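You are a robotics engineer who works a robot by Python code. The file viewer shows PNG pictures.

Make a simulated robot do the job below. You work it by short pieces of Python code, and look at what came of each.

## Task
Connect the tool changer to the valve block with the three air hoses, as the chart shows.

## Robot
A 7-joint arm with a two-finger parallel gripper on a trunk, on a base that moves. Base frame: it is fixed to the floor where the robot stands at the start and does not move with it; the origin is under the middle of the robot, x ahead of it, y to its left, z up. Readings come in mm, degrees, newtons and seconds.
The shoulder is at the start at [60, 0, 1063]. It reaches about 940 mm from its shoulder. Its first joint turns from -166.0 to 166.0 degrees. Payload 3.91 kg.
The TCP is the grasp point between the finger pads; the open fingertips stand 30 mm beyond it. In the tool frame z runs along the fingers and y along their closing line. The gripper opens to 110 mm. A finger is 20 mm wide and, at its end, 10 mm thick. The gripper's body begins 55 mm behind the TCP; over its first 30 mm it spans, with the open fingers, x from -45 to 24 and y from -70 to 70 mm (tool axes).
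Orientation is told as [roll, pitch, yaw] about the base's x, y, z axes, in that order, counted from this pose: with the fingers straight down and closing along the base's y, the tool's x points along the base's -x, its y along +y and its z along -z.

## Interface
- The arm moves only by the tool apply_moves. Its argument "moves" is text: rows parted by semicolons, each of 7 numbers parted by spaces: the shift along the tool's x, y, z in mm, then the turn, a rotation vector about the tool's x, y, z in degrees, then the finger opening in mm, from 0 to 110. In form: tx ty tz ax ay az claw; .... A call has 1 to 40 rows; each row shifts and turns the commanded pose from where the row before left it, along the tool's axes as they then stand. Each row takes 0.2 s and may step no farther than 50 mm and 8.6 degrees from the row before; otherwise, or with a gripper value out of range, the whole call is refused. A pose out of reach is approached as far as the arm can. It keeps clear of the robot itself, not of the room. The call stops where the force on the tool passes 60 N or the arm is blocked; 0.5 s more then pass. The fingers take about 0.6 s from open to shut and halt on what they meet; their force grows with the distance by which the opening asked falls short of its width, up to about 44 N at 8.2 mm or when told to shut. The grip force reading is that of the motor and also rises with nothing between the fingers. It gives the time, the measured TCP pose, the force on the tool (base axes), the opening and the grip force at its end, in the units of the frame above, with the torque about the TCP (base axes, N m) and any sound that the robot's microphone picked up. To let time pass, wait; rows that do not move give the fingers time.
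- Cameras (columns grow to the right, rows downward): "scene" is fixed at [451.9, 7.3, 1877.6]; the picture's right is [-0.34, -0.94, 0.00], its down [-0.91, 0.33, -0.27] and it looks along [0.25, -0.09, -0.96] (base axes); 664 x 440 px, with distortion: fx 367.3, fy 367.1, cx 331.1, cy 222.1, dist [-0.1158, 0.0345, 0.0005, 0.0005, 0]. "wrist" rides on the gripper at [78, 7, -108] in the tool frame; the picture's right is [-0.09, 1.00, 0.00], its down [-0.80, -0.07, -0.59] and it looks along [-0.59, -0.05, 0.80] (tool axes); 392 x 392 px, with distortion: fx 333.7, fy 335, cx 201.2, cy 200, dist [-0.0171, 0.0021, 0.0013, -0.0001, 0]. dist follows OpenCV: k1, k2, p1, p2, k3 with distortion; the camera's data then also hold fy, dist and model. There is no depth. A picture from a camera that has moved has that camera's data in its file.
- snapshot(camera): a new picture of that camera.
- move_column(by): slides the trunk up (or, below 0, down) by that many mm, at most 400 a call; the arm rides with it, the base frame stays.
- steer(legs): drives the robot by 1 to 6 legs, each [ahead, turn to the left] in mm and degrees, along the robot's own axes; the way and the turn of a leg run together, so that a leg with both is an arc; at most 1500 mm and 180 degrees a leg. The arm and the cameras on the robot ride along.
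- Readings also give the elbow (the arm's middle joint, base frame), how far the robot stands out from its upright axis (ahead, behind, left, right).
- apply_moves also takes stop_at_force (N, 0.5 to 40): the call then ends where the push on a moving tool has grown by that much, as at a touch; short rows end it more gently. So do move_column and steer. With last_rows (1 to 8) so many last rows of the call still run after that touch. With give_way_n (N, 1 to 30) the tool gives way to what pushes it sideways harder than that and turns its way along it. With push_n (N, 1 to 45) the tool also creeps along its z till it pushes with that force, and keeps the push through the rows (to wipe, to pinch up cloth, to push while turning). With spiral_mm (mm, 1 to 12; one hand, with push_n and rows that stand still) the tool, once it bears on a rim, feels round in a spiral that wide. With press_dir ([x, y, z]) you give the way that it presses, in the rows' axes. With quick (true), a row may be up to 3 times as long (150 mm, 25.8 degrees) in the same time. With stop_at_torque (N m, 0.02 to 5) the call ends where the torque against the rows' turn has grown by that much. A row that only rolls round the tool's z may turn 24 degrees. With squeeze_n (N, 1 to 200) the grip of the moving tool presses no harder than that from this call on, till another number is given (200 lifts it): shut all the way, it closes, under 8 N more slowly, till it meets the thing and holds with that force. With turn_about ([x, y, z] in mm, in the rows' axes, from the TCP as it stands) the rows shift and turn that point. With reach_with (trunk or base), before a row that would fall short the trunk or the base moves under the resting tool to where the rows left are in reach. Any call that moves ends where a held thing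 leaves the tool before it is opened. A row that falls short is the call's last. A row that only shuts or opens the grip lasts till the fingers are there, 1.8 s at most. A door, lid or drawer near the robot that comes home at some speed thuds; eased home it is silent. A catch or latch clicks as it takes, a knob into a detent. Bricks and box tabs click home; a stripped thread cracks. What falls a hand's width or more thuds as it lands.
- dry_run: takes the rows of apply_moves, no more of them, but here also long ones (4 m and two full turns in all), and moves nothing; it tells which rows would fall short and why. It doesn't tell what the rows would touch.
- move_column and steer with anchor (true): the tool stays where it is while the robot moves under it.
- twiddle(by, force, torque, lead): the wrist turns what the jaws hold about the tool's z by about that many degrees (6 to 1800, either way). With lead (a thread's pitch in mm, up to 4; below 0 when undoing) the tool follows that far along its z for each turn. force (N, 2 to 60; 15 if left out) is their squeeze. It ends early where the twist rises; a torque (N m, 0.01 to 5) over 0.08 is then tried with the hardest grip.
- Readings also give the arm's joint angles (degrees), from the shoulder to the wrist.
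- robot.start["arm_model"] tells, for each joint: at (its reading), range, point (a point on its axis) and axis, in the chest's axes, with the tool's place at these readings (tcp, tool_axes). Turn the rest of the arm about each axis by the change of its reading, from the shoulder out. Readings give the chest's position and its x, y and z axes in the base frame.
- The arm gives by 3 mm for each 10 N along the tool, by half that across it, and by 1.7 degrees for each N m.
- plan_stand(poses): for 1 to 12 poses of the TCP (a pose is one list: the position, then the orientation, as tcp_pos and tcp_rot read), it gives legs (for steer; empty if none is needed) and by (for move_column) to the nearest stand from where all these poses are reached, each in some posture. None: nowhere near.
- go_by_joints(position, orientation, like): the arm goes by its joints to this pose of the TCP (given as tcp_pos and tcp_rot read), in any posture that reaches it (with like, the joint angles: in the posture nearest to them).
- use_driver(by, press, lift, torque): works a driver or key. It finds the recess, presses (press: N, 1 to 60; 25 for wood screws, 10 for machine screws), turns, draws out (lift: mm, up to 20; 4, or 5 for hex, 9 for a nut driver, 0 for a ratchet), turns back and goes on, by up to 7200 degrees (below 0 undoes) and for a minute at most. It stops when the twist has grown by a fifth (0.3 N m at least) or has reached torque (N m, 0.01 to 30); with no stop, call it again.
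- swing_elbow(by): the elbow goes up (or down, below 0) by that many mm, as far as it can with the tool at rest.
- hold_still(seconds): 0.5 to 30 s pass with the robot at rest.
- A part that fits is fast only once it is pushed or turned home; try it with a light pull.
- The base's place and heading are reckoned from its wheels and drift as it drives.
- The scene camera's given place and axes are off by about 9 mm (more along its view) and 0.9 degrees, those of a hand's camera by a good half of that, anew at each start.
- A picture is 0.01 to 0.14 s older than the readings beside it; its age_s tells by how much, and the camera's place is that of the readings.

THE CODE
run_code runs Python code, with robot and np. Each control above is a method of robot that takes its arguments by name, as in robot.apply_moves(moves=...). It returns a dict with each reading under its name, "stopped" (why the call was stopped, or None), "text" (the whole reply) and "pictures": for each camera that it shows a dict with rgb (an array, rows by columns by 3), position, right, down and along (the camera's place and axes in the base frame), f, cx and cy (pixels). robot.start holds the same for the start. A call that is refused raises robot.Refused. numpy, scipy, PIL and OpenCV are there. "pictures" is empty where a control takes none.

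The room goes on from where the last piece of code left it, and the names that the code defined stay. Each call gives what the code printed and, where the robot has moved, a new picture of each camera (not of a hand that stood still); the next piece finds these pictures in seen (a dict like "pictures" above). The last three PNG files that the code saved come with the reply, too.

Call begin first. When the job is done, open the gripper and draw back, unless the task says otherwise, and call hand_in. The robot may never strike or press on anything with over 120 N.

Request:
begin()

```text
The code runs in /workdir/runs/start0.
time: 0.0
tcp_pos: [254.2, -241.4, 1146.4]
tcp_rot: [0.1, -0.1, 0.0]
ft_force: [-0.1, -0.6, 0.3]
wrist_torque: [-0.02, -0.02, 0.0]
grip_width: 109.9
grip_force: 0.0
joint angles: [-3.1, -15.7, -44.8, 121.7, -11.7, 70.0, -36.5]
elbow: [-15.3, -30.3, 1436.5]
trunk travel left (down, up): [-508.0, 102.0]
robot x, y, heading: [-4.0, -1.7, -0.0]
stands out: [309.0, 250.0, 258.0, 310.0]
chest position: [-0.9, 1.3, 1063.6]
chest axes: [[1.0, 0.0, 0.0], [0.0, 1.0, 0.0], [0.0, 0.0, 1.0]]
at 0 s; pictures: scene, wrist
```

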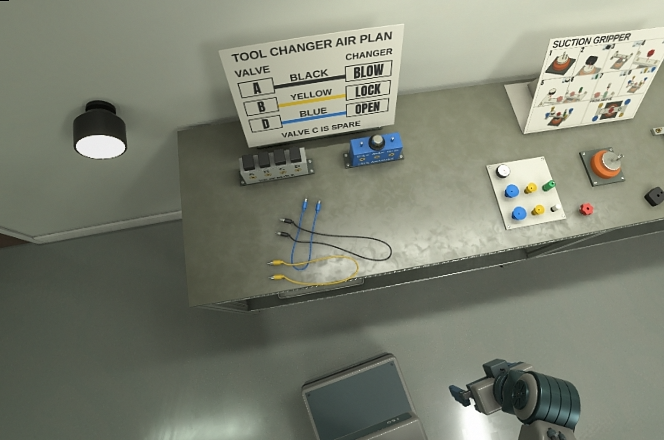

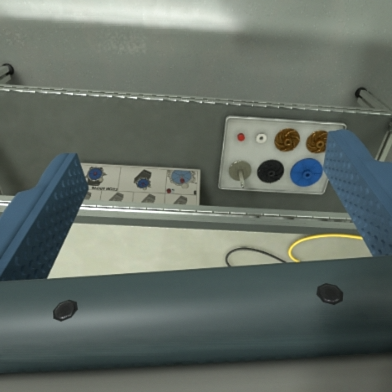

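```python
from PIL import Image
import cv2
s=robot.start
for k,v in s.items():
    if k!='pictures': print(k,v)
for c,p in s['pictures'].items():
    print(c,{k:v for k,v in p.items() if k!='rgb'})
im=Image.fromarray(s['pictures']['scene']['rgb'])
im.crop((200,10,440,310)).resize((960,1200),Image.LANCZOS).save('a.png')
```

```text
stopped None
text time: 0.0
tcp_pos: [254.2, -241.4, 1146.4]
tcp_rot: [0.1, -0.1, 0.0]
ft_force: [-0.1, -0.6, 0.3]
wrist_torque: [-0.02, -0.02, 0.0]
grip_width: 109.9
grip_force: 0.0
joint angles: [-3.1, -15.7, -44.8, 121.7, -11.7, 70.0, -36.5]
elbow: [-15.3, -30.3, 1436.5]
trunk travel left (down, up): [-508.0, 102.0]
robot x, y, heading: [-4.0, -1.7, -0.0]
stands out: [309.0, 250.0, 258.0, 310.0]
chest position: [-0.9, 1.3, 1063.6]
chest axes: [[1.0, 0.0, 0.0], [0.0, 1.0, 0.0], [0.0, 0.0, 1.0]]
time 0.0
tcp_pos [254.2, -241.4, 1146.4]
tcp_rot [0.1, -0.1, 0.0]
ft_force [-0.1, -0.6, 0.3]
wrist_torque [-0.02, -0.02, 0.0]
grip_width 109.9
grip_force 0.0
joint angles [-3.1, -15.7, -44.8, 121.7, -11.7, 70.0, -36.5]
elbow [-15.3, -30.3, 1436.5]
trunk travel left (down, up) [-508.0, 102.0]
robot x, y, heading [-4.0, -1.7, -0.0]
stands out [309.0, 250.0, 258.0, 310.0]
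chest position [-0.9, 1.3, 1063.6]
chest axes [[1.0, 0.0, 0.0], [0.0, 1.0, 0.0], [0.0, 0.0, 1.0]]
arm_model {'at': [-3.13, -15.74, -44.75, 121.69, -11.72, 70.02, -36.47], 'range': [[-164.0, 164.0], [-84.0, 118.0], [-147.0, 147.0], [2.0, 147.0], [-164.0, 164.0], [-115.0, 115.0], [-172.0, 172.0]], 'point': [[60.0, 0.0, -159.9], [60.0, 0.0, 0.1], [29.1, -1.7, 109.8], [-15.7, -30.8, 373.1], [74.6, -107.1, 369.6], [254.4, -240.0, 288.3], [254.4, -240.0, 218.3]], 'axis': [[0.0, 0.0, -1.0], [-0.0545, 0.9985, 0.0], [-0.2709, -0.0148, 0.9625], [0.6379, 0.7461, 0.191], [0.7557, -0.5587, -0.3417], [0.5945, 0.8041, 0.0001], [0.0, 0.0001, -1.0]], 'slides': [False, False, False, False, False, False, False], 'tcp': [254.4, -240.0, 83.3], 'tool_axes': [[-1.0, 0.0001, 0.0], [0.0001, 1.0, 0.0001], [0.0, 0.0001, -1.0]]}
scene {'position': array([ 451.9,    7.3, 1877.6]), 'right': array([-0.3387, -0.9409,  0.    ]), 'down': array([-0.9062,  0.3262, -0.2691]), 'along': array([ 0.2532, -0.0911, -0.9631]), 'f': 367.3, 'cx': 331.1, 'cy': 222.1, 'fy': 367.1, 'dist': array([-0.1158,  0.0345,  0.0005,  0.0005,  0.    ]), 'model': 'radial', 'age_s': 0.077}
wrist {'position': array([ 176.3, -234.9, 1255. ]), 'right': array([8.93e-02, 9.96e-01, 7.00e-04]), 'down': array([ 0.8011, -0.0721,  0.5941]), 'along': array([ 0.5918, -0.0525, -0.8044]), 'f': 333.7, 'cx': 201.2, 'cy': 200.0, 'fy': 335.0, 'dist': array([-0.0171,  0.0021,  0.0013, -0.0001,  0.    ]), 'model': 'radial', 'age_s': 0.036}
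at 0 s; pictures: a.png
```

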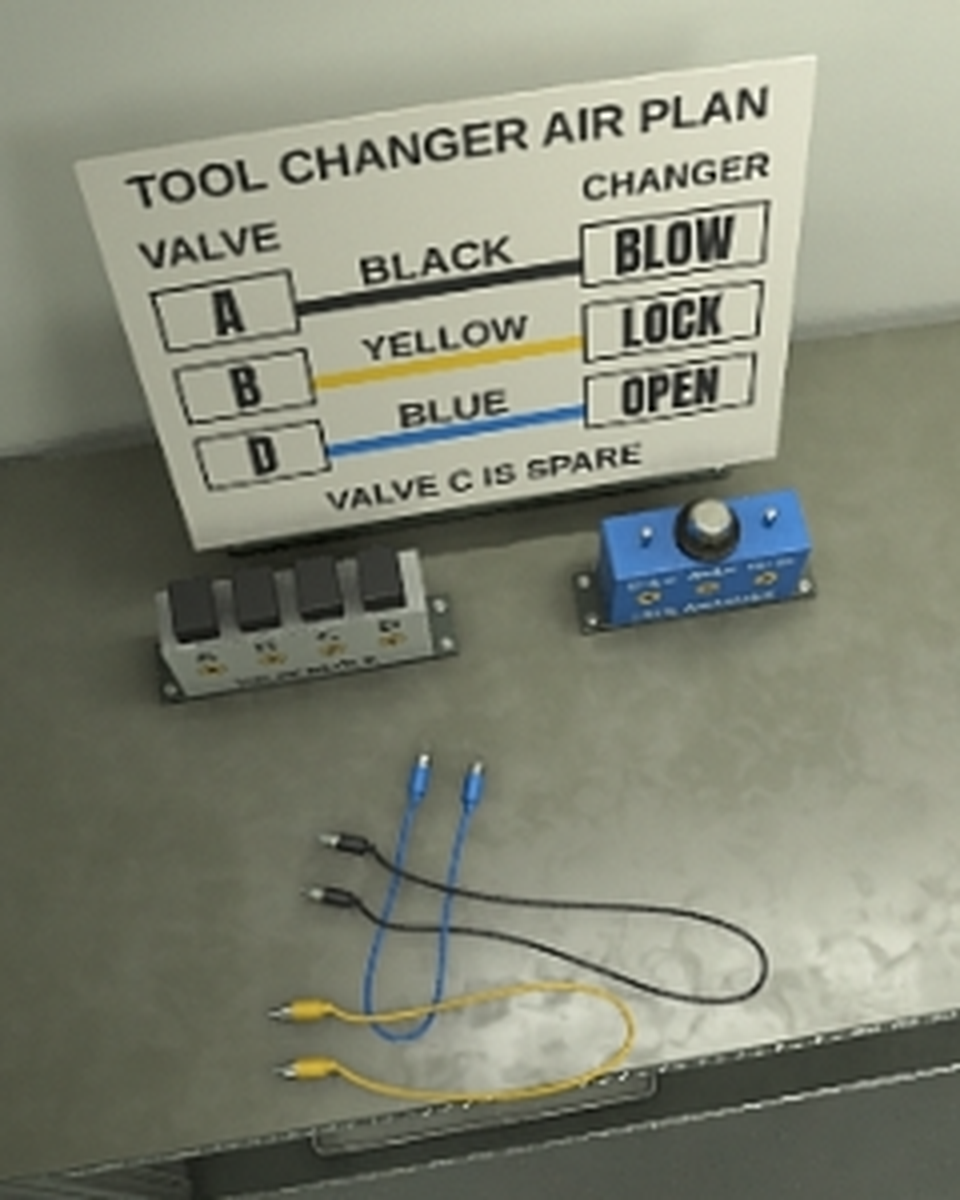

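```python
from scipy.spatial.transform import Rotation as Rot
np.set_printoptions(precision=2,suppress=True,linewidth=150)
R0=np.diag([-1.,1,-1])
def rpy2R(r): return Rot.from_euler('xyz',r,degrees=True).as_matrix()@R0
def R2rpy(R): return Rot.from_matrix(R@R0.T).as_euler('xyz',degrees=True)
def camK(p): return np.array([[p['f'],0,p['cx']],[0,p.get('fy',p['f']),p['cy']],[0,0,1.]])
def camR(p): return np.array([p['right'],p['down'],p['along']]).T
def ray(p,uv):
    n=cv2.undistortPoints(np.array([[uv]],float),camK(p),np.array(p['dist'],float))[0,0]
    d=camR(p)@np.array([n[0],n[1],1]);return np.array(p['position'],float),d/np.linalg.norm(d)
def onz(p,uv,z):
    o,d=ray(p,uv);return o+d*(z-o[2])/d[2]
def proj(p,X):
    X=np.atleast_2d(np.array(X,float));c=(X-p['position'])@camR(p)
    return cv2.projectPoints(c,np.zeros(3),np.zeros(3),camK(p),np.array(p['dist'],float))[0][:,0].squeeze()
def tri(obs):
    A=np.zeros((3,3));b=np.zeros(3);rs=[]
    for p,uv in obs:
        o,d=ray(p,uv);M=np.eye(3)-np.outer(d,d);A+=M;b+=M@o;rs.append((o,M))
    X=np.linalg.solve(A,b);return X,[round(float(np.linalg.norm(M@(X-o))),2) for o,M in rs]
S0=s['pictures']['scene'];W0=s['pictures']['wrist']
print(tri([(S0,(391,250)),(W0,(226,260))]))
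print(tri([(S0,(358,267)),(W0,(289,251))]))
for z in (750,850,900):
  print(z)
  for n,uv in dict(valveL=(246,184),valveR=(313,172),chL=(348,167),chR=(403,158),blue1=(305,204),blue2=(318,206),blk1=(286,221),blk2=(283,234),y1=(276,263),y2=(277,277),edge1=(190,305),edge2=(560,240),back=(178,130)).items():
    print('  ',n,onz(S0,uv,z))
```

```text
(array([ 585.65, -224.66,  867.2 ]), [5.81, 5.81])
(array([ 573.71, -120.88,  866.69]), [6.73, 6.73])
750
   valveL [967.03 121.28 750.  ]
   valveR [ 931.47 -101.34  750.  ]
   chL [ 909.01 -217.12  750.  ]
   chR [ 877.84 -404.15  750.  ]
   blue1 [834.2  -40.51 750.  ]
   blue2 [813.48 -77.85 750.  ]
   blk1 [800.62  35.04 750.  ]
   blk2 [763.11  57.18 750.  ]
   y1 [682.22 106.22 750.  ]
   y2 [639.72 116.56 750.  ]
   edge1 [646.64 396.87 750.  ]
   edge2 [ 436.81 -785.4   750.  ]
   back [1249.77  295.14  750.  ]
850
   valveL [921.35 111.17 850.  ]
   valveR [888.94 -91.7  850.  ]
   chL [ 868.48 -197.22  850.  ]
   chR [ 840.07 -367.66  850.  ]
   blue1 [800.29 -36.27 850.  ]
   blue2 [781.42 -70.3  850.  ]
   blk1 [769.69  32.58 850.  ]
   blk2 [735.51  52.76 850.  ]
   y1 [661.79  97.45 850.  ]
   y2 [623.06 106.87 850.  ]
   edge1 [629.37 362.32 850.  ]
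   edge2 [ 438.14 -715.1   850.  ]
   back [1179.01  269.61  850.  ]
900
   valveL [898.5  106.12 900.  ]
   valveR [867.68 -86.89 900.  ]
   chL [ 848.21 -187.27  900.  ]
   chR [ 821.18 -349.42  900.  ]
   blue1 [783.34 -34.15 900.  ]
   blue2 [765.38 -66.53 900.  ]
   blk1 [754.23  31.35 900.  ]
   blk2 [721.71  50.55 900.  ]
   y1 [651.58  93.06 900.  ]
   y2 [614.73 102.03 900.  ]
   edge1 [620.74 345.05 900.  ]
   edge2 [ 438.81 -679.95  900.  ]
   back [1143.63  256.85  900.  ]
at 0 s; pictures: none, as the robot has not moved
```

```python
st={'r':s}
def upd(r,show=True):
    st['r']=r
    if show: print('t',r['time'],'pos',r['tcp_pos'],'rot',r['tcp_rot'],'F',r['ft_force'],'T',r['wrist_torque'],'w',r['grip_width'],'gf',r['grip_force'],'stop',r['stopped'], [ (k,r[k]) for k in r if 'sound' in k or 'heard' in k])
    return r
def cur(): return np.array(st['r']['tcp_pos'],float),rpy2R(st['r']['tcp_rot'])
st['claw']=110
def rows_to(p0,Ra,p1,Rb,claw,step=40,ang=7.5):
    rv=Rot.from_matrix(Ra.T@Rb).as_rotvec()
    n=int(max(1,np.ceil(np.linalg.norm(p1-p0)/step),np.ceil(np.degrees(np.linalg.norm(rv))/ang)))
    rows=[];R=Ra.copy();dR=Rot.from_rotvec(rv/n).as_matrix()
    for i in range(n):
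        t=R.T@(p1-p0)/n
        rows.append(list(t)+list(np.degrees(rv/n))+[claw]);R=R@dR
    return rows
def fmt(rows): return '; '.join(' '.join('%.3f'%x for x in r) for r in rows)
def goto(p=None,R=None,claw=None,step=40,ang=7.5,show=True,**kw):
    p0,Ra=cur()
    p=p0 if p is None else np.array(p,float)
    R=Ra if R is None else (rpy2R(R) if np.ndim(R)==1 else R)
    if claw is not None: st['claw']=claw
    rows=rows_to(p0,Ra,p,R,st['claw'],step,ang)
    for i in range(0,len(rows),40):
        r=robot.apply_moves(moves=fmt(rows[i:i+40]),**kw)
        if r['stopped']: break
    return upd(r,show)
r=upd(robot.steer(legs=[[0,-10],[150,0]]));print(r['text'])
```

```text
t 2.3 pos [352.4, -308.3, 1146.7] rot [-0.1, 0.1, -10.4] F [-0.4, 0.4, -0.6] T [0.01, 0.05, 0.01] w 109.9 gf 0.1 stop None []
time: 2.3
tcp_pos: [352.4, -308.3, 1146.7]
tcp_rot: [-0.1, 0.1, -10.4]
ft_force: [-0.4, 0.4, -0.6]
wrist_torque: [0.01, 0.05, 0.01]
grip_width: 109.9
grip_force: 0.1
joint angles: [-3.1, -15.8, -44.7, 121.7, -11.7, 70.0, -36.5]
elbow: [124.9, -52.4, 1436.7]
trunk travel left (down, up): [-508.0, 102.0]
robot x, y, heading: [141.3, -24.7, -10.2]
stands out: [309.0, 257.0, 258.0, 310.0]
chest position: [146.0, -27.0, 1063.2]
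chest axes: [[0.9835, -0.1807, -0.0002], [0.1807, 0.9835, 0.0], [0.0002, 0.0, 1.0]]
at 2 s; pictures: scene, wrist
```

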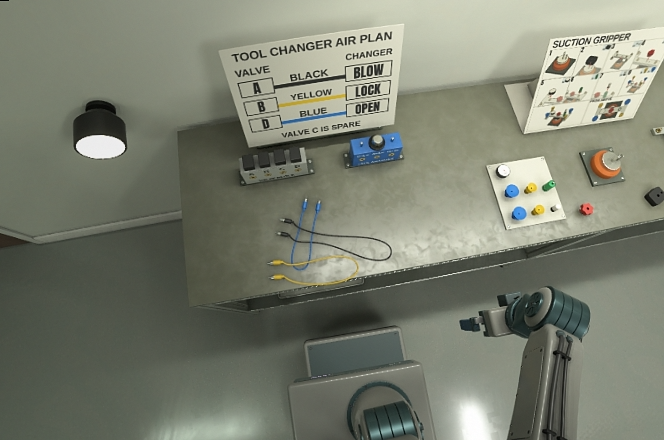

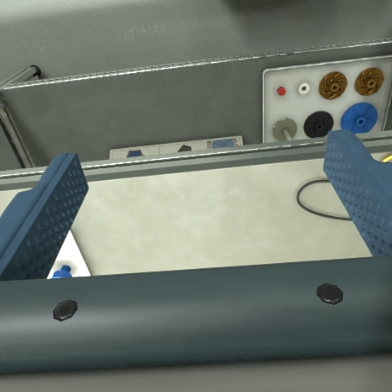

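```python
def save(p,name,box=None,k=3,flip=False):
    im=Image.fromarray(p['rgb'])
    if box: im=im.crop(box)
    im=im.resize((int(im.width*k),int(im.height*k)),Image.BICUBIC)
    if flip: im=im.rotate(180)
    im.save(name)
V={}
r=goto([620,-20,1100],[0,0,-10]);V['a']=r['pictures']['wrist'];save(V['a'],'a.png')
print(r['joint angles'],r['elbow'])
```

```text
t 4.8 pos [620.6, -18.2, 1101.8] rot [0.2, 0.3, -10.0] F [-0.3, -0.3, 0.4] T [0.0, 0.02, -0.01] w 109.9 gf 0.0 stop None []
Traceback (most recent call last):
  File "code4", line 9, in <module>
    r=goto([620,-20,1100],[0,0,-10]);V['a']=r['pictures']['wrist'];save(V['a'],'a.png')
                                            ~~~~~~~~~~~~~^^^^^^^^^
KeyError: 'wrist'
at 5 s; pictures: scene, wrist
```

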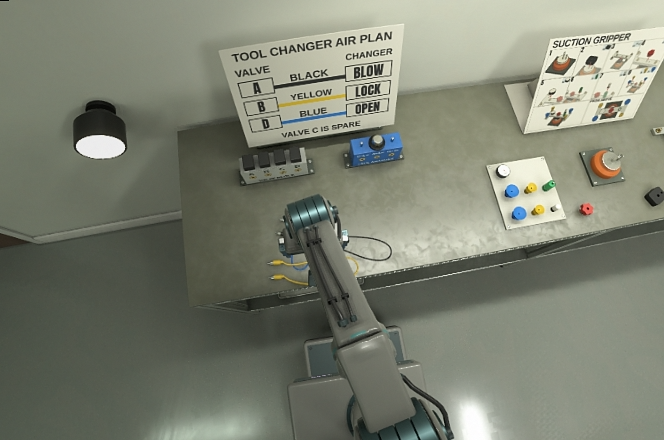

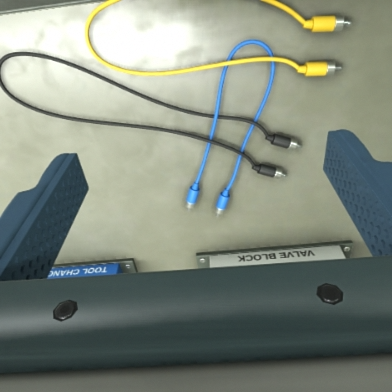

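```python
def snap(c='wrist'):
    r=robot.snapshot(camera=c)
    p=r['pictures'][c]
    p=dict(p);p['tcp']=cur()
    return p
V['a']=snap();save(V['a'],'a.png',flip=True)
print({k:v for k,v in V['a'].items() if k!='rgb'})
r=goto([780,30,1010],[0,-15,-10]);V['b']=snap();save(V['b'],'b.png',flip=True)
r=goto([740,-250,1010],[0,-15,-10]);V['c']=snap();save(V['c'],'c.png',flip=True)
print(r['joint angles'],r['elbow'])
```

```text
{'position': array([ 544.4,   -0.1, 1210.6]), 'right': array([0.26, 0.97, 0.  ]), 'down': array([ 0.78, -0.21,  0.59]), 'along': array([ 0.57, -0.15, -0.81]), 'f': 333.7, 'cx': 201.2, 'cy': 200.0, 'fy': 335.0, 'dist': array([-0.02,  0.  ,  0.  , -0.  ,  0.  ]), 'model': 'radial', 'age_s': 0.033, 'tcp': (array([ 620.6,  -18.2, 1101.8]), array([[-0.98,  0.17, -0.  ],
       [ 0.17,  0.98,  0.  ],
       [ 0.01,  0.  , -1.  ]]))}
t 6.3 pos [781.8, 29.8, 1007.6] rot [-0.3, -15.3, -10.0] F [0.1, 0.1, -0.1] T [0.02, -0.02, -0.01] w 109.9 gf 0.1 stop None []
t 8.4 pos [737.5, -254.6, 1007.9] rot [0.3, -15.2, -9.9] F [0.6, -0.1, -0.4] T [-0.02, 0.02, 0.03] w 109.9 gf 0.1 stop None []
[8.6, 29.0, -6.0, 96.4, 10.4, 40.5, -21.0] [407.2, -110.6, 1374.5]
at 8 s; pictures: scene, wrist, a.png, b.png, c.png
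```

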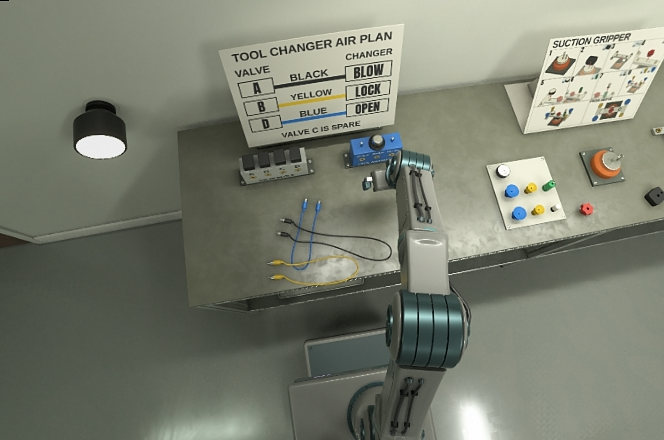

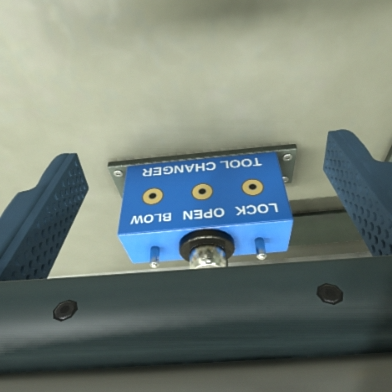

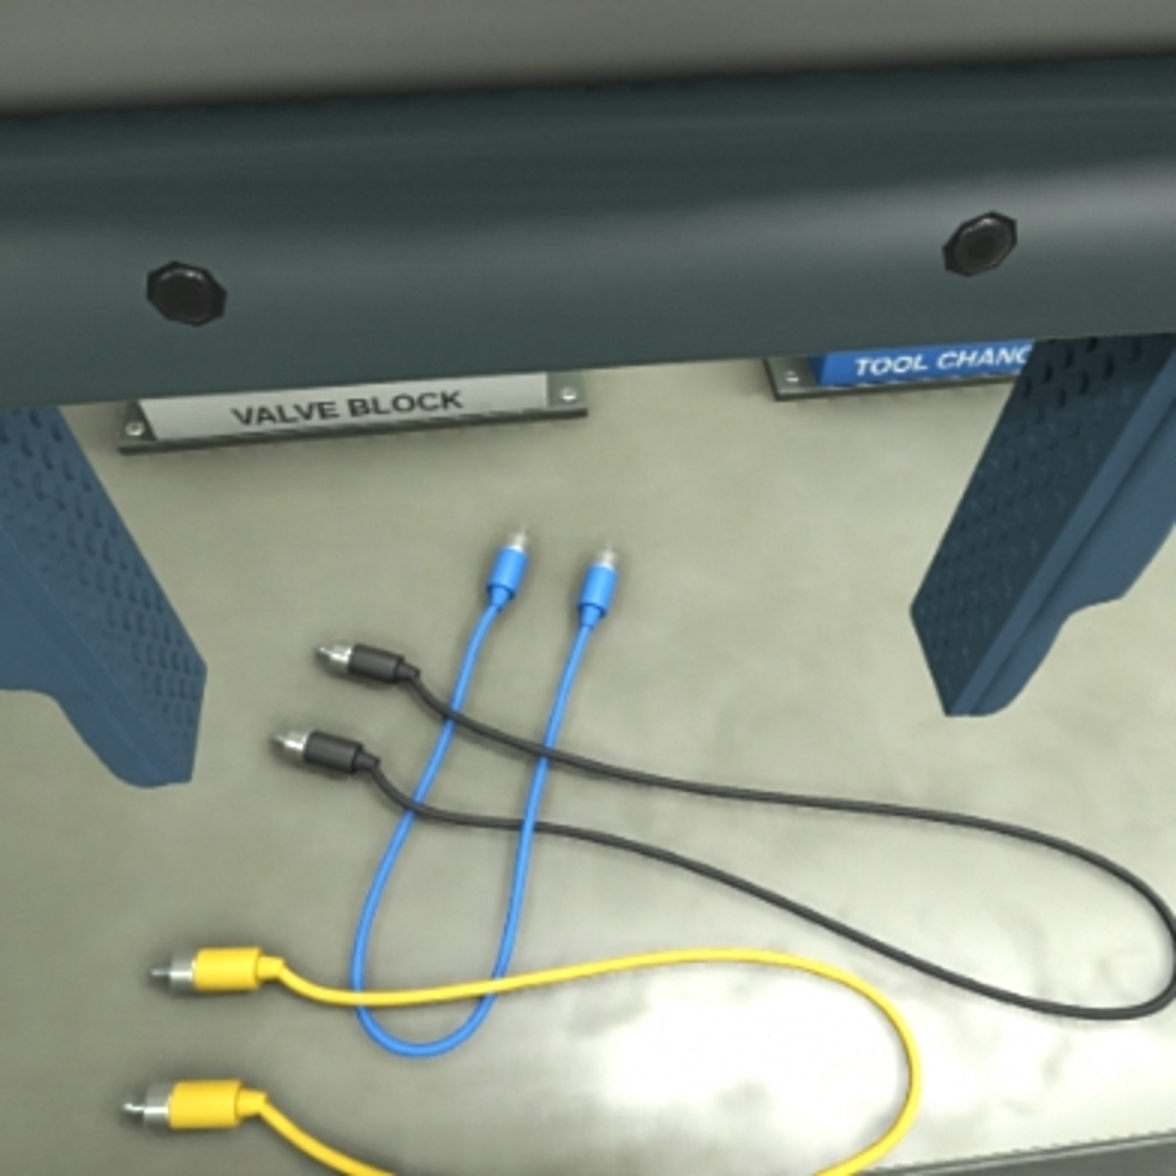

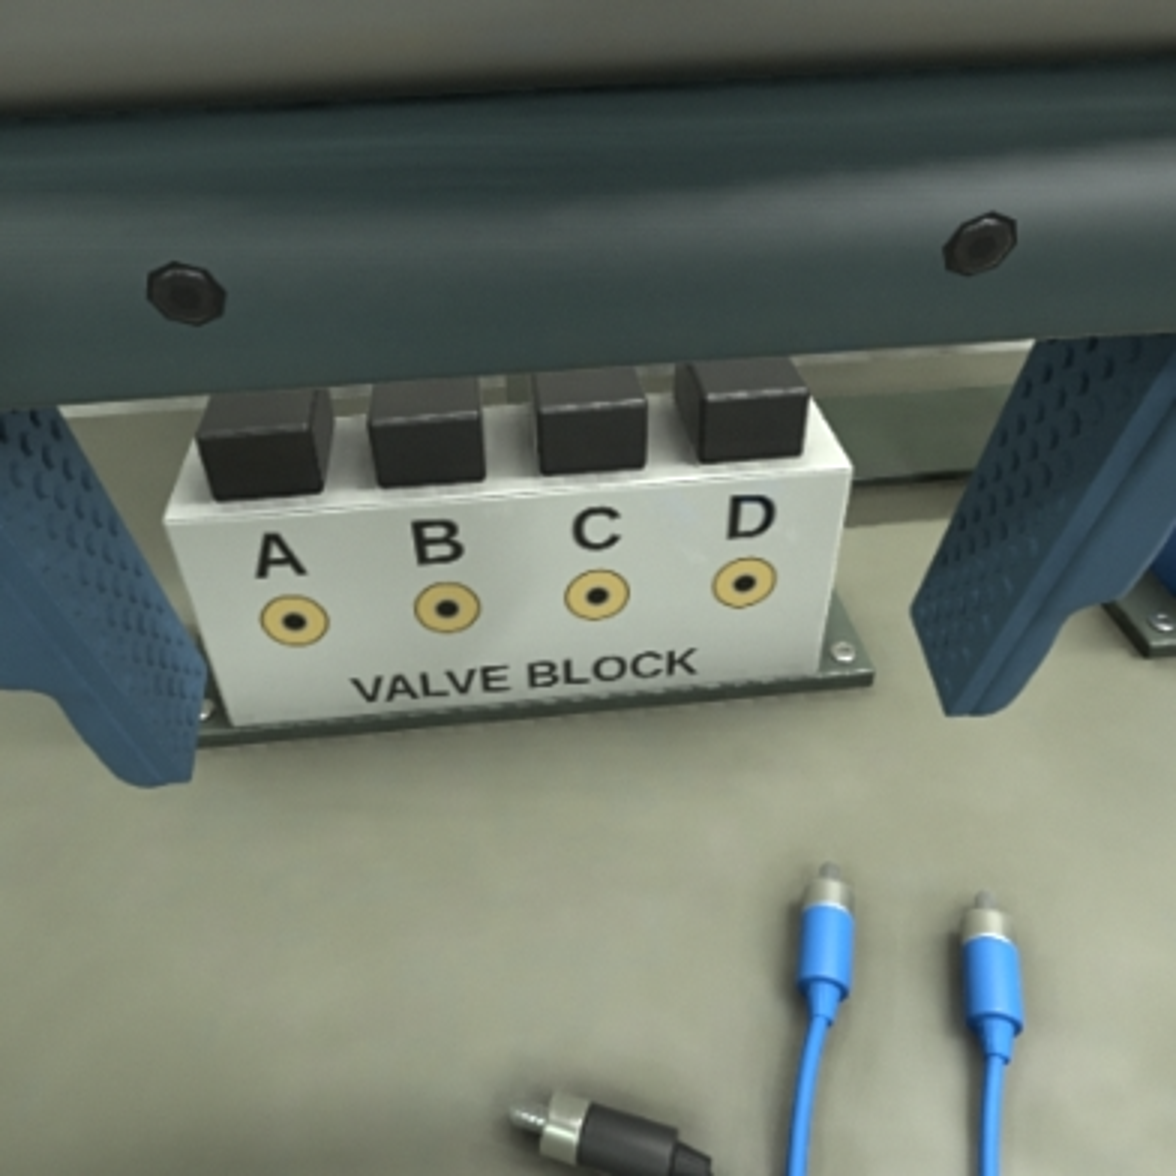

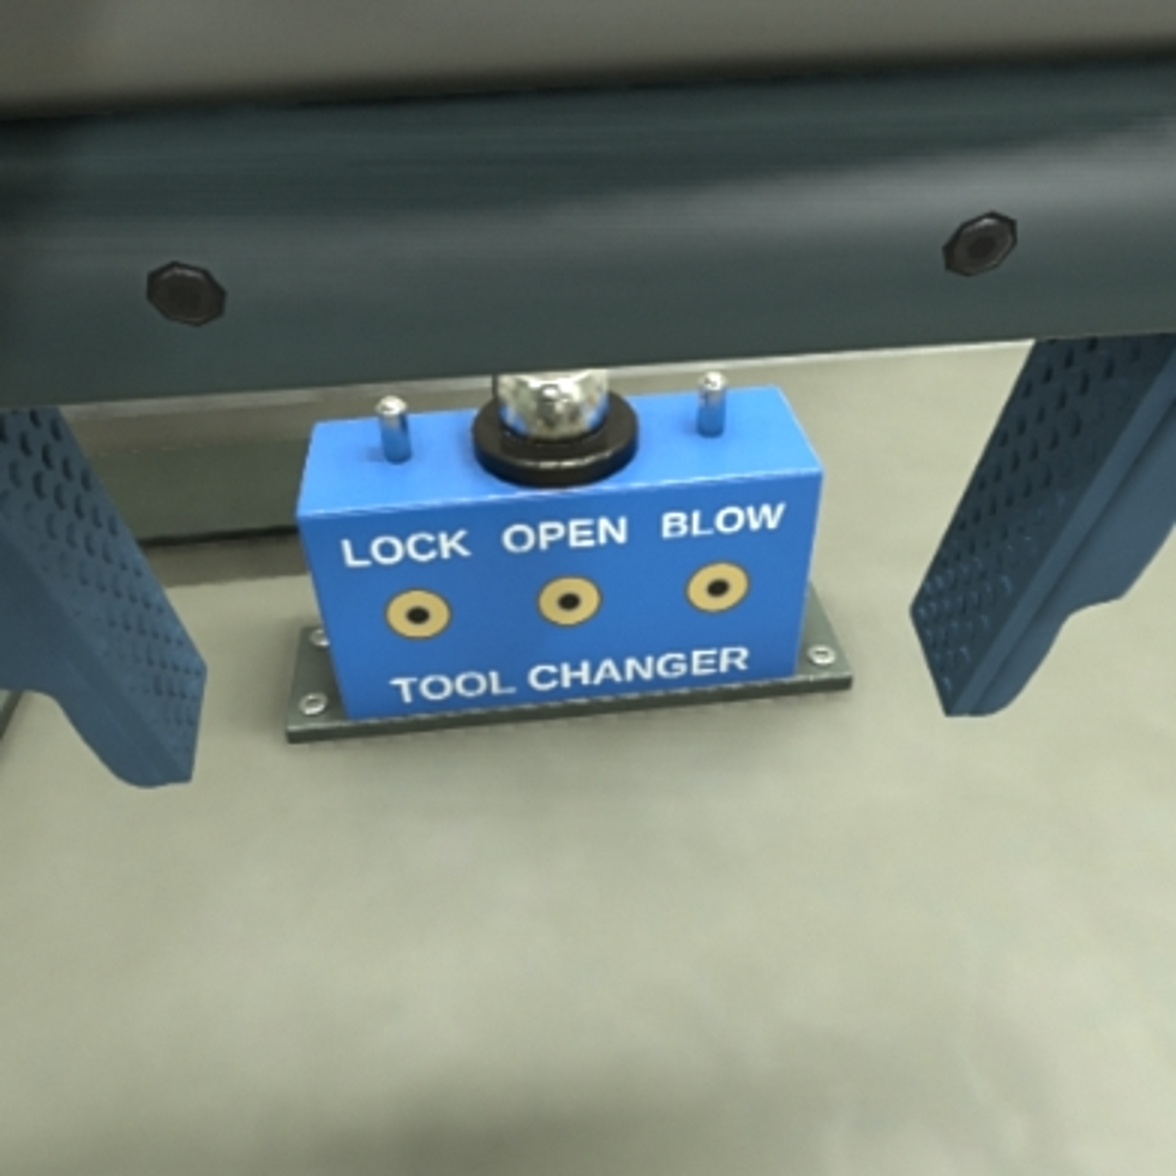

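```python
def go2(p=None,R=None,claw=None,n=1,**kw):
    p0,Ra=cur()
    p=p0 if p is None else np.array(p,float)
    R=Ra if R is None else (rpy2R(R) if np.ndim(R)==1 else R)
    r=goto(p,R,claw,show=False,**kw)
    for i in range(n):
        if r['stopped']: break
        p0,Ra=cur()
        if np.linalg.norm(p0-p)<0.35 and np.degrees(Rot.from_matrix(Ra.T@R).magnitude())<0.25: break
        r=goto(p,R,show=False,**kw)
    return upd(r)
CV=[('ch',V['c']),('va',V['b'])]
for p_,r_ in [([770,-255,965],[0,-15,-10]),([760,-200,990],[0,-20,-40]),([750,-310,990],[0,-20,20]),([740,-250,960],[0,-40,-10]),([790,-260,1030],[0,0,-10]),([760,-255,1000],[20,-20,-10]),([760,-255,1000],[-20,-20,-10])]:
    goto(p_,r_);CV.append(('ch',snap()))
def sheet(ps,name,cols=4,k=1,flip=True):
    ims=[cv2.resize(p['rgb'][::-1,::-1] if flip else p['rgb'],None,fx=k,fy=k,interpolation=cv2.INTER_CUBIC) for p in ps]
    while len(ims)%cols: ims.append(np.zeros_like(ims[0]))
    Image.fromarray(np.vstack([np.hstack(ims[i:i+cols]) for i in range(0,len(ims),cols)])).save(name)
sheet([c[1] for c in CV[2:]],'a.png')
save(CV[2][1],'b.png',box=(100,120,300,280),k=6,flip=True)
```

```text
t 9.2 pos [772.2, -254.0, 966.5] rot [0.2, -15.2, -10.0] F [0.0, -0.3, 0.0] T [0.0, 0.0, -0.01] w 109.9 gf 0.0 stop None []
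t 10.6 pos [758.1, -198.7, 990.7] rot [-0.4, -19.9, -40.1] F [0.2, 0.2, 0.3] T [0.02, -0.01, -0.02] w 109.9 gf 0.0 stop None []
t 12.9 pos [750.6, -310.5, 992.1] rot [0.3, -20.1, 19.8] F [-0.6, 0.1, 0.4] T [-0.01, 0.02, 0.0] w 109.9 gf 0.1 stop None []
t 14.4 pos [740.0, -249.8, 958.1] rot [-0.3, -40.0, -9.8] F [0.2, 0.4, -0.2] T [0.0, 0.01, 0.02] w 109.9 gf 0.0 stop None []
t 16.0 pos [789.7, -258.7, 1029.7] rot [-0.1, 0.0, -9.5] F [0.6, 0.2, 0.0] T [0.01, -0.03, -0.03] w 109.9 gf 0.0 stop None []
t 17.3 pos [759.8, -255.9, 1001.9] rot [19.9, -20.2, -10.1] F [-0.2, -0.4, 0.5] T [0.0, 0.06, 0.01] w 109.9 gf 0.1 stop None []
t 19.0 pos [760.3, -255.4, 998.0] rot [-19.8, -20.0, -10.0] F [0.5, -0.3, 0.5] T [0.04, 0.01, -0.01] w 109.9 gf 0.1 stop None []
at 19 s; pictures: scene, wrist, a.png, b.png
```

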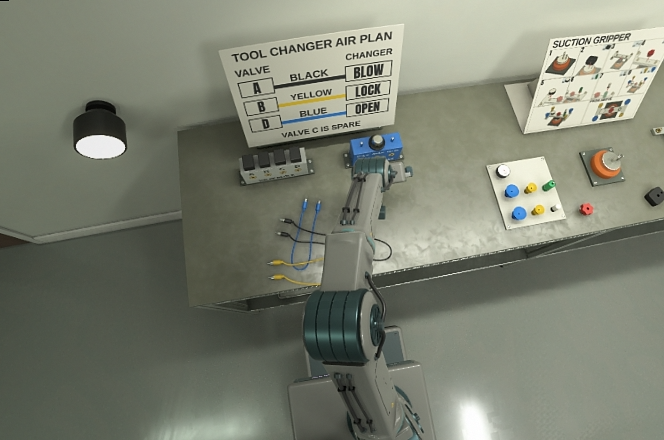

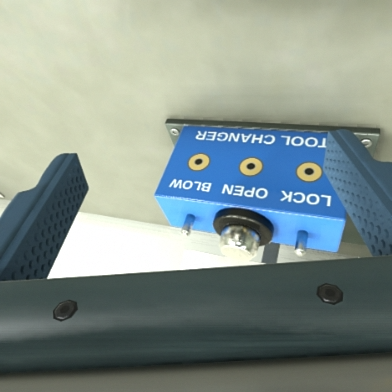

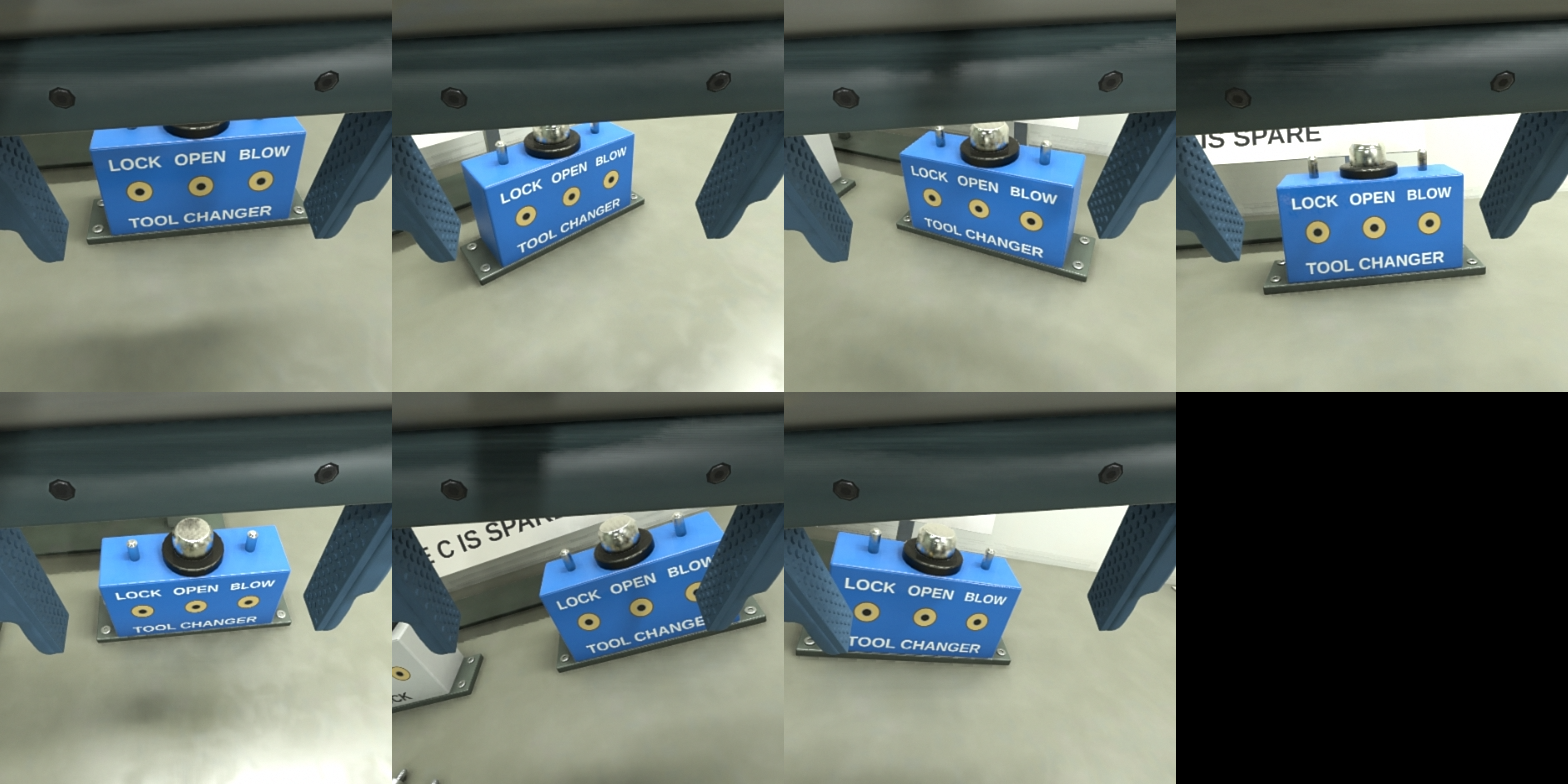

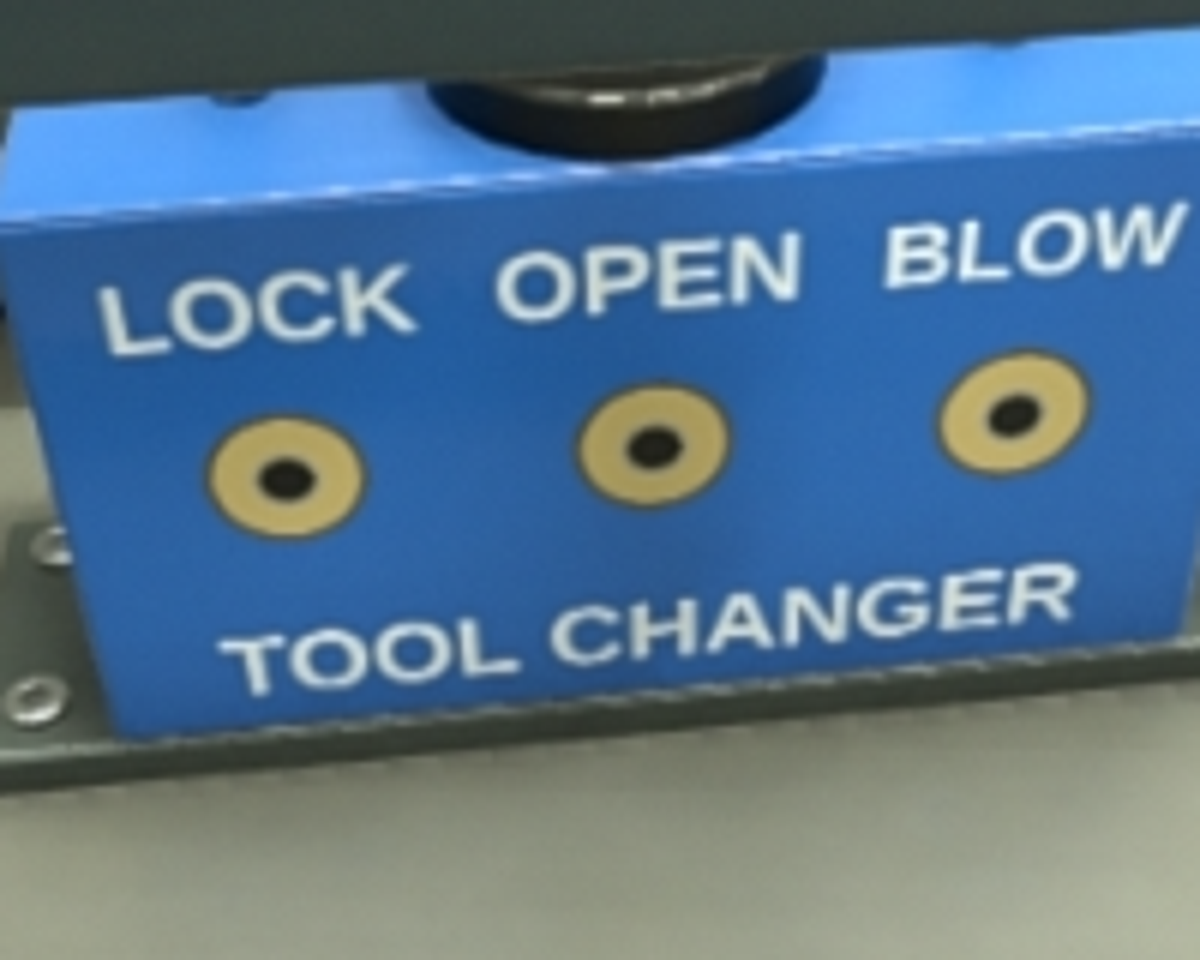

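```python
goto([760,-120,1020],[0,-15,-10])
for p_,r_ in [([815,10,970],[0,-15,-10]),([800,60,995],[0,-20,-40]),([790,-45,995],[0,-20,20]),([780,15,960],[0,-40,-10]),([830,5,1035],[0,0,-10]),([800,0,1000],[20,-20,-10]),([800,20,1000],[-20,-20,-10])]:
    goto(p_,r_);CV.append(('va',snap()))
def rings(p):
    im=p['rgb'].astype(float);hsv=cv2.cvtColor(p['rgb'],cv2.COLOR_RGB2HSV)
    m=((hsv[...,0]>15)&(hsv[...,0]<32)&(hsv[...,1]>80)&(hsv[...,2]>110)).astype(np.uint8)
    cs,h=cv2.findContours(m,cv2.RETR_CCOMP,cv2.CHAIN_APPROX_NONE);out=[]
    for i,c in enumerate(cs):
        if h[0][i][3]==-1 and h[0][i][2]!=-1 and len(c)>25:
            (x,y),(a,b),t=cv2.fitEllipse(c)
            if abs(cv2.contourArea(c)/(np.pi*a*b/4)-1)>0.1: continue
            mm=np.zeros(m.shape,np.uint8);cv2.ellipse(mm,((x,y),(a*0.68,b*0.68),t),1,-1)
            g=im[...,0]*0.5+im[...,1]*0.5;hi=np.percentile(g[mm>0],70)
            w=np.clip(hi-12-g,0,None)*mm;yy,xx=np.indices(g.shape)
            if g[mm>0].min()>90: continue
            out.append((np.array([(w*xx).sum()/w.sum(),(w*yy).sum()/w.sum()]),(x,y),(a,b)))
    return sorted(out,key=lambda o:-o[0][0])
for n,p in CV:
    print(n,[(o[0].round(1).tolist(),np.round(o[1],1).tolist()) for o in rings(p)])
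sheet([c[1] for c in CV[9:]],'a.png')
```

```text
t 20.3 pos [759.8, -120.5, 1021.1] rot [0.0, -14.9, -10.4] F [0.3, 0.3, -0.5] T [0.0, 0.02, 0.01] w 109.9 gf 0.1 stop None []
t 21.5 pos [817.8, 10.1, 968.3] rot [0.0, -14.9, -9.8] F [0.4, -0.7, 0.3] T [0.02, -0.01, 0.0] w 109.9 gf 0.1 stop None []
t 22.8 pos [797.4, 61.7, 995.4] rot [-0.1, -20.0, -40.1] F [-0.1, -0.2, -0.1] T [-0.04, -0.01, 0.01] w 109.9 gf 0.1 stop None []
t 25.1 pos [790.6, -46.4, 995.4] rot [-0.3, -20.2, 20.5] F [1.0, -0.1, -0.7] T [-0.03, -0.02, 0.0] w 109.9 gf 0.1 stop None []
t 26.5 pos [781.4, 15.7, 959.7] rot [0.2, -39.9, -10.2] F [0.0, 0.1, -0.3] T [0.03, 0.0, 0.0] w 109.9 gf 0.0 stop None []
t 28.2 pos [828.1, 6.6, 1035.8] rot [0.1, 0.1, -10.3] F [-0.8, -0.4, -0.3] T [-0.03, 0.0, 0.0] w 109.9 gf 0.1 stop None []
t 29.5 pos [801.3, -2.3, 999.4] rot [19.5, -20.0, -9.7] F [0.4, -0.1, -0.5] T [0.01, 0.01, -0.01] w 109.9 gf 0.0 stop None []
t 31.1 pos [799.5, 21.1, 999.5] rot [-19.6, -20.0, -10.0] F [-0.6, 0.1, 0.3] T [0.03, 0.03, 0.0] w 109.9 gf 0.0 stop None []
ch [([252.1, 186.3], [252.1, 186.8]), ([201.8, 190.9], [201.8, 191.3]), ([152.1, 195.4], [152.3, 195.9])]
va [([293.3, 184.2], [293.4, 184.6]), ([242.4, 188.5], [242.3, 188.8]), ([192.3, 192.8], [192.4, 193.2]), ([143.3, 197.0], [143.4, 197.3])]
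ch [([251.7, 199.5], [251.7, 200.0]), ([190.4, 204.8], [190.5, 205.4]), ([130.4, 210.1], [130.5, 210.6])]
ch [([257.2, 175.0], [257.6, 175.4]), ([211.7, 194.8], [212.0, 195.0]), ([172.2, 211.8], [172.5, 212.0])]
ch [([243.3, 193.5], [243.1, 193.9]), ([196.8, 182.5], [196.5, 182.8]), ([144.3, 170.0], [144.1, 170.3])]
ch [([249.7, 159.0], [249.7, 159.3]), ([193.1, 163.6], [193.2, 163.9]), ([137.8, 168.3], [137.9, 168.4])]
ch [([248.8, 171.9], [248.9, 172.2]), ([195.4, 176.5], [195.5, 177.0])]
ch [([383.7, 109.6], [383.2, 110.0]), ([194.5, 161.3], [194.5, 161.7]), ([142.2, 175.7], [142.1, 176.2])]
ch [([308.7, 171.0], [308.7, 171.5]), ([250.4, 165.8], [250.7, 166.3]), ([198.1, 161.2], [198.3, 161.6])]
va [([267.3, 196.5], [267.2, 196.9]), ([205.6, 201.8], [205.5, 202.2]), ([145.2, 207.0], [145.4, 207.5])]
va [([274.0, 164.9], [274.5, 165.4]), ([226.9, 185.4], [227.3, 185.6]), ([186.1, 203.3], [186.5, 203.5])]
va [([291.1, 203.0], [290.7, 203.3]), ([251.1, 193.0], [250.6, 193.3]), ([206.2, 181.7], [205.8, 182.1]), ([155.8, 169.1], [155.5, 169.5])]
va [([260.6, 158.3], [260.4, 158.6]), ([204.5, 163.4], [204.5, 163.5]), ([149.6, 168.4], [149.8, 168.6])]
va [([313.4, 166.7], [312.5, 167.1]), ([260.4, 171.8], [260.5, 172.4]), ([208.2, 176.9], [208.4, 177.4]), ([157.0, 181.9], [157.1, 182.4])]
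va [([266.6, 145.3], [266.5, 145.7]), ([219.1, 158.1], [219.1, 158.5]), ([168.2, 171.8], [168.5, 172.3]), ([113.6, 186.6], [113.7, 187.0])]
va [([307.0, 173.9], [307.2, 174.4]), ([250.1, 168.7], [250.1, 169.2]), ([198.8, 164.1], [199.0, 164.6])]
at 31 s; pictures: scene, wrist, a.png
```

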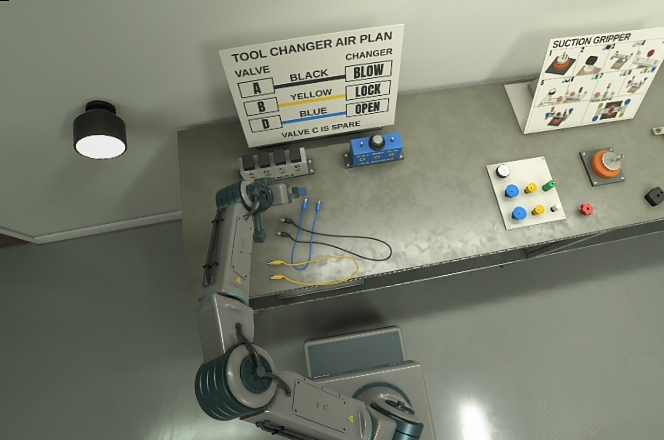

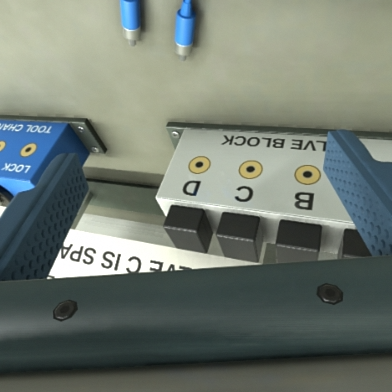

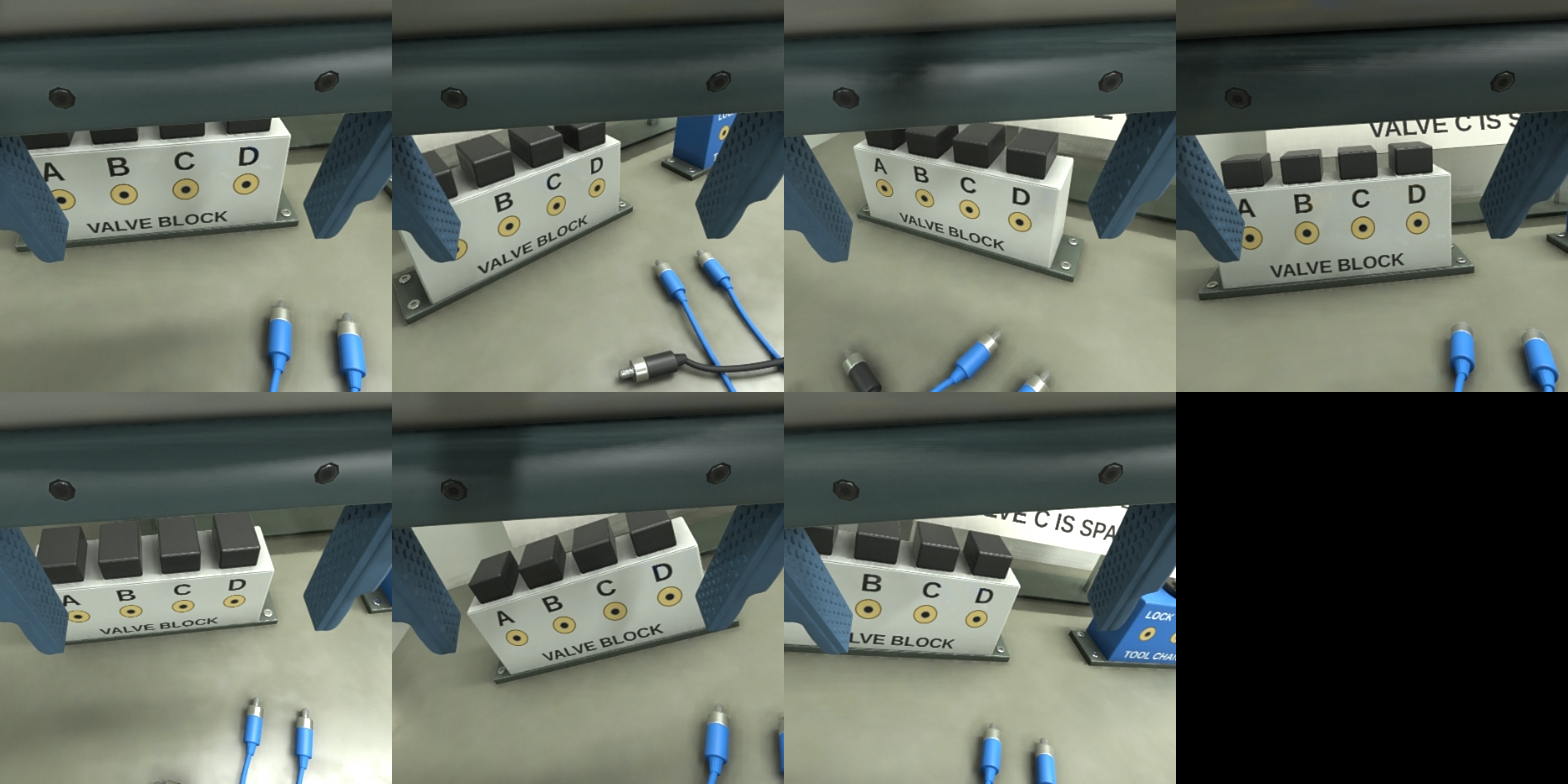

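```python
from scipy.optimize import least_squares
names=['A','B','C','D','LOCK','OPEN','BLOW']
lab=[['LOCK','OPEN','BLOW'],list('ABCD')]+[['LOCK','OPEN','BLOW']]*4+[['LOCK','OPEN'],['D','LOCK','OPEN'],['LOCK','OPEN','BLOW'],list('BCD'),list('BCD'),list('ABCD'),list('BCD'),list('ABCD'),list('ABCD'),list('BCD')]
OBS=[]
for (n,p),l in zip(CV,lab):
    rr=rings(p);assert len(rr)==len(l)
    for o,k in zip(rr,l): OBS.append((p,k,o[0]))
P0={k:tri([(p,uv) for p,kk,uv in OBS if kk==k]) for k in names}
for k in names: print(k,P0[k])
for n,p in CV[:6]:
    t,R=p['tcp'];print(R.T@(p['position']-t),R.T@p['along'],R.T@p['right'])
def corr(p,x):
    q=dict(p);Rc=camR(p);q['position']=p['position']+Rc@x[:3]
    Rn=Rc@Rot.from_rotvec(np.radians(x[3:6])).as_matrix()
    q['right'],q['down'],q['along']=Rn.T
    return q
def res(x):
    out=[]
    for p,k,uv in OBS:
        i=names.index(k);out+=list(proj(corr(p,x),x[6+3*i:9+3*i])-uv)
    return np.array(out+list(x[:3]/5*0.5)+list(x[3:6]/0.6*0.5))
x0=np.r_[np.zeros(6),np.concatenate([P0[k][0] for k in names])]
print('rms0',res(x0).std())
sol=least_squares(res,x0);print(sol.x[:6],'rms',sol.fun.std())
print('sd',np.sqrt(np.diag(np.linalg.inv(sol.jac.T@sol.jac)))*sol.fun.std())
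print(sol.x[6:].reshape(-1,3))
print(sol.fun[:-6].reshape(-1,2).round(1).tolist())
```

```text
A (array([915.62,  78.9 , 901.81]), [0.81, 0.19, 0.74, 0.79])
B (array([908.96,  35.02, 901.85]), [0.88, 0.75, 0.6, 0.33, 0.59, 0.8, 0.84, 0.51])
C (array([901.95,  -9.01, 902.07]), [0.92, 0.64, 0.62, 0.37, 0.61, 0.94, 0.83, 0.47])
D (array([894.19, -52.7 , 902.79]), [0.96, 1.18, 0.56, 0.87, 0.27, 0.86, 1.13, 0.88, 0.38])
LOCK (array([ 863.81, -239.82,  901.83]), [0.51, 1.44, 0.36, 0.6, 1.01, 0.63, 0.62, 1.55])
OPEN (array([ 856.76, -283.72,  902.13]), [0.62, 1.45, 0.36, 0.57, 1.05, 0.56, 0.45, 1.52])
BLOW (array([ 849.63, -327.69,  902.43]), [0.65, 1.55, 0.3, 0.52, 1.06, 1.39])
[  77.26    6.67 -108.  ] [-0.59 -0.05  0.81] [-0.09  1.    0.  ]
[  77.51    5.76 -108.84] [-0.59 -0.05  0.8 ] [-0.09  1.   -0.  ]
[  75.73    6.02 -108.84] [-0.59 -0.05  0.81] [-0.09  1.    0.  ]
[  75.77    4.54 -108.4 ] [-0.59 -0.05  0.81] [-0.09  1.   -0.  ]
[  79.19    5.03 -108.29] [-0.59 -0.05  0.8 ] [-0.09  1.   -0.  ]
[  77.23    4.97 -108.56] [-0.59 -0.05  0.8 ] [-0.09  1.    0.  ]
rms0 0.7309041018971353
[-1.76  0.61  4.22  0.11  0.32  0.5 ] rms 0.6144906902361431
sd [1.12 1.17 0.88 0.22 0.22 0.12 0.95 0.59 0.98 0.57 0.44 0.67 0.56 0.44 0.65 0.53 0.46 0.51 0.56 0.44 0.67 0.55 0.45 0.66 0.62 0.56 0.71]
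[[ 916.1    77.74  902.54]
 [ 908.72   34.12  902.85]
 [ 901.68   -9.14  902.71]
 [ 895.02  -52.54  902.38]
 [ 863.62 -240.65  902.73]
 [ 856.56 -283.76  902.7 ]
 [ 849.56 -327.08  902.57]]
[[-0.7, 0.2], [-0.7, 0.2], [-0.8, 0.2], [0.7, -0.5], [0.5, -0.3], [0.6, -0.3], [0.6, -0.2], [0.2, -1.7], [0.0, -1.6], [-0.5, -1.6], [0.3, -0.1], [0.3, -0.1], [0.3, 0.0], [-0.2, -0.5], [-0.1, -0.6], [-0.2, -0.6], [0.4, 1.2], [0.7, 1.1], [0.6, 1.0], [-0.8, 0.1], [-0.8, -0.0], [0.1, -0.9], [-0.4, -0.3], [-0.4, -0.0], [0.8, 1.3], [0.9, 1.2], [0.7, 1.1], [-0.5, 0.0], [-0.4, 0.1], [-0.4, 0.3], [-0.3, -0.5], [-0.2, -0.6], [0.1, -0.7], [-0.3, -0.0], [-0.3, -0.1], [-0.2, -0.2], [-0.4, -0.3], [0.6, 0.3], [0.7, 0.2], [0.8, 0.2], [-0.6, -0.3], [-1.1, -0.3], [-1.2, -0.3], [-1.3, -0.0], [0.3, 0.8], [0.3, 1.0], [0.3, 0.9], [0.3, 1.0], [0.7, -0.0], [0.5, -0.0], [0.4, 0.1]]
at 31 s; pictures: none, as the robot has not moved
```

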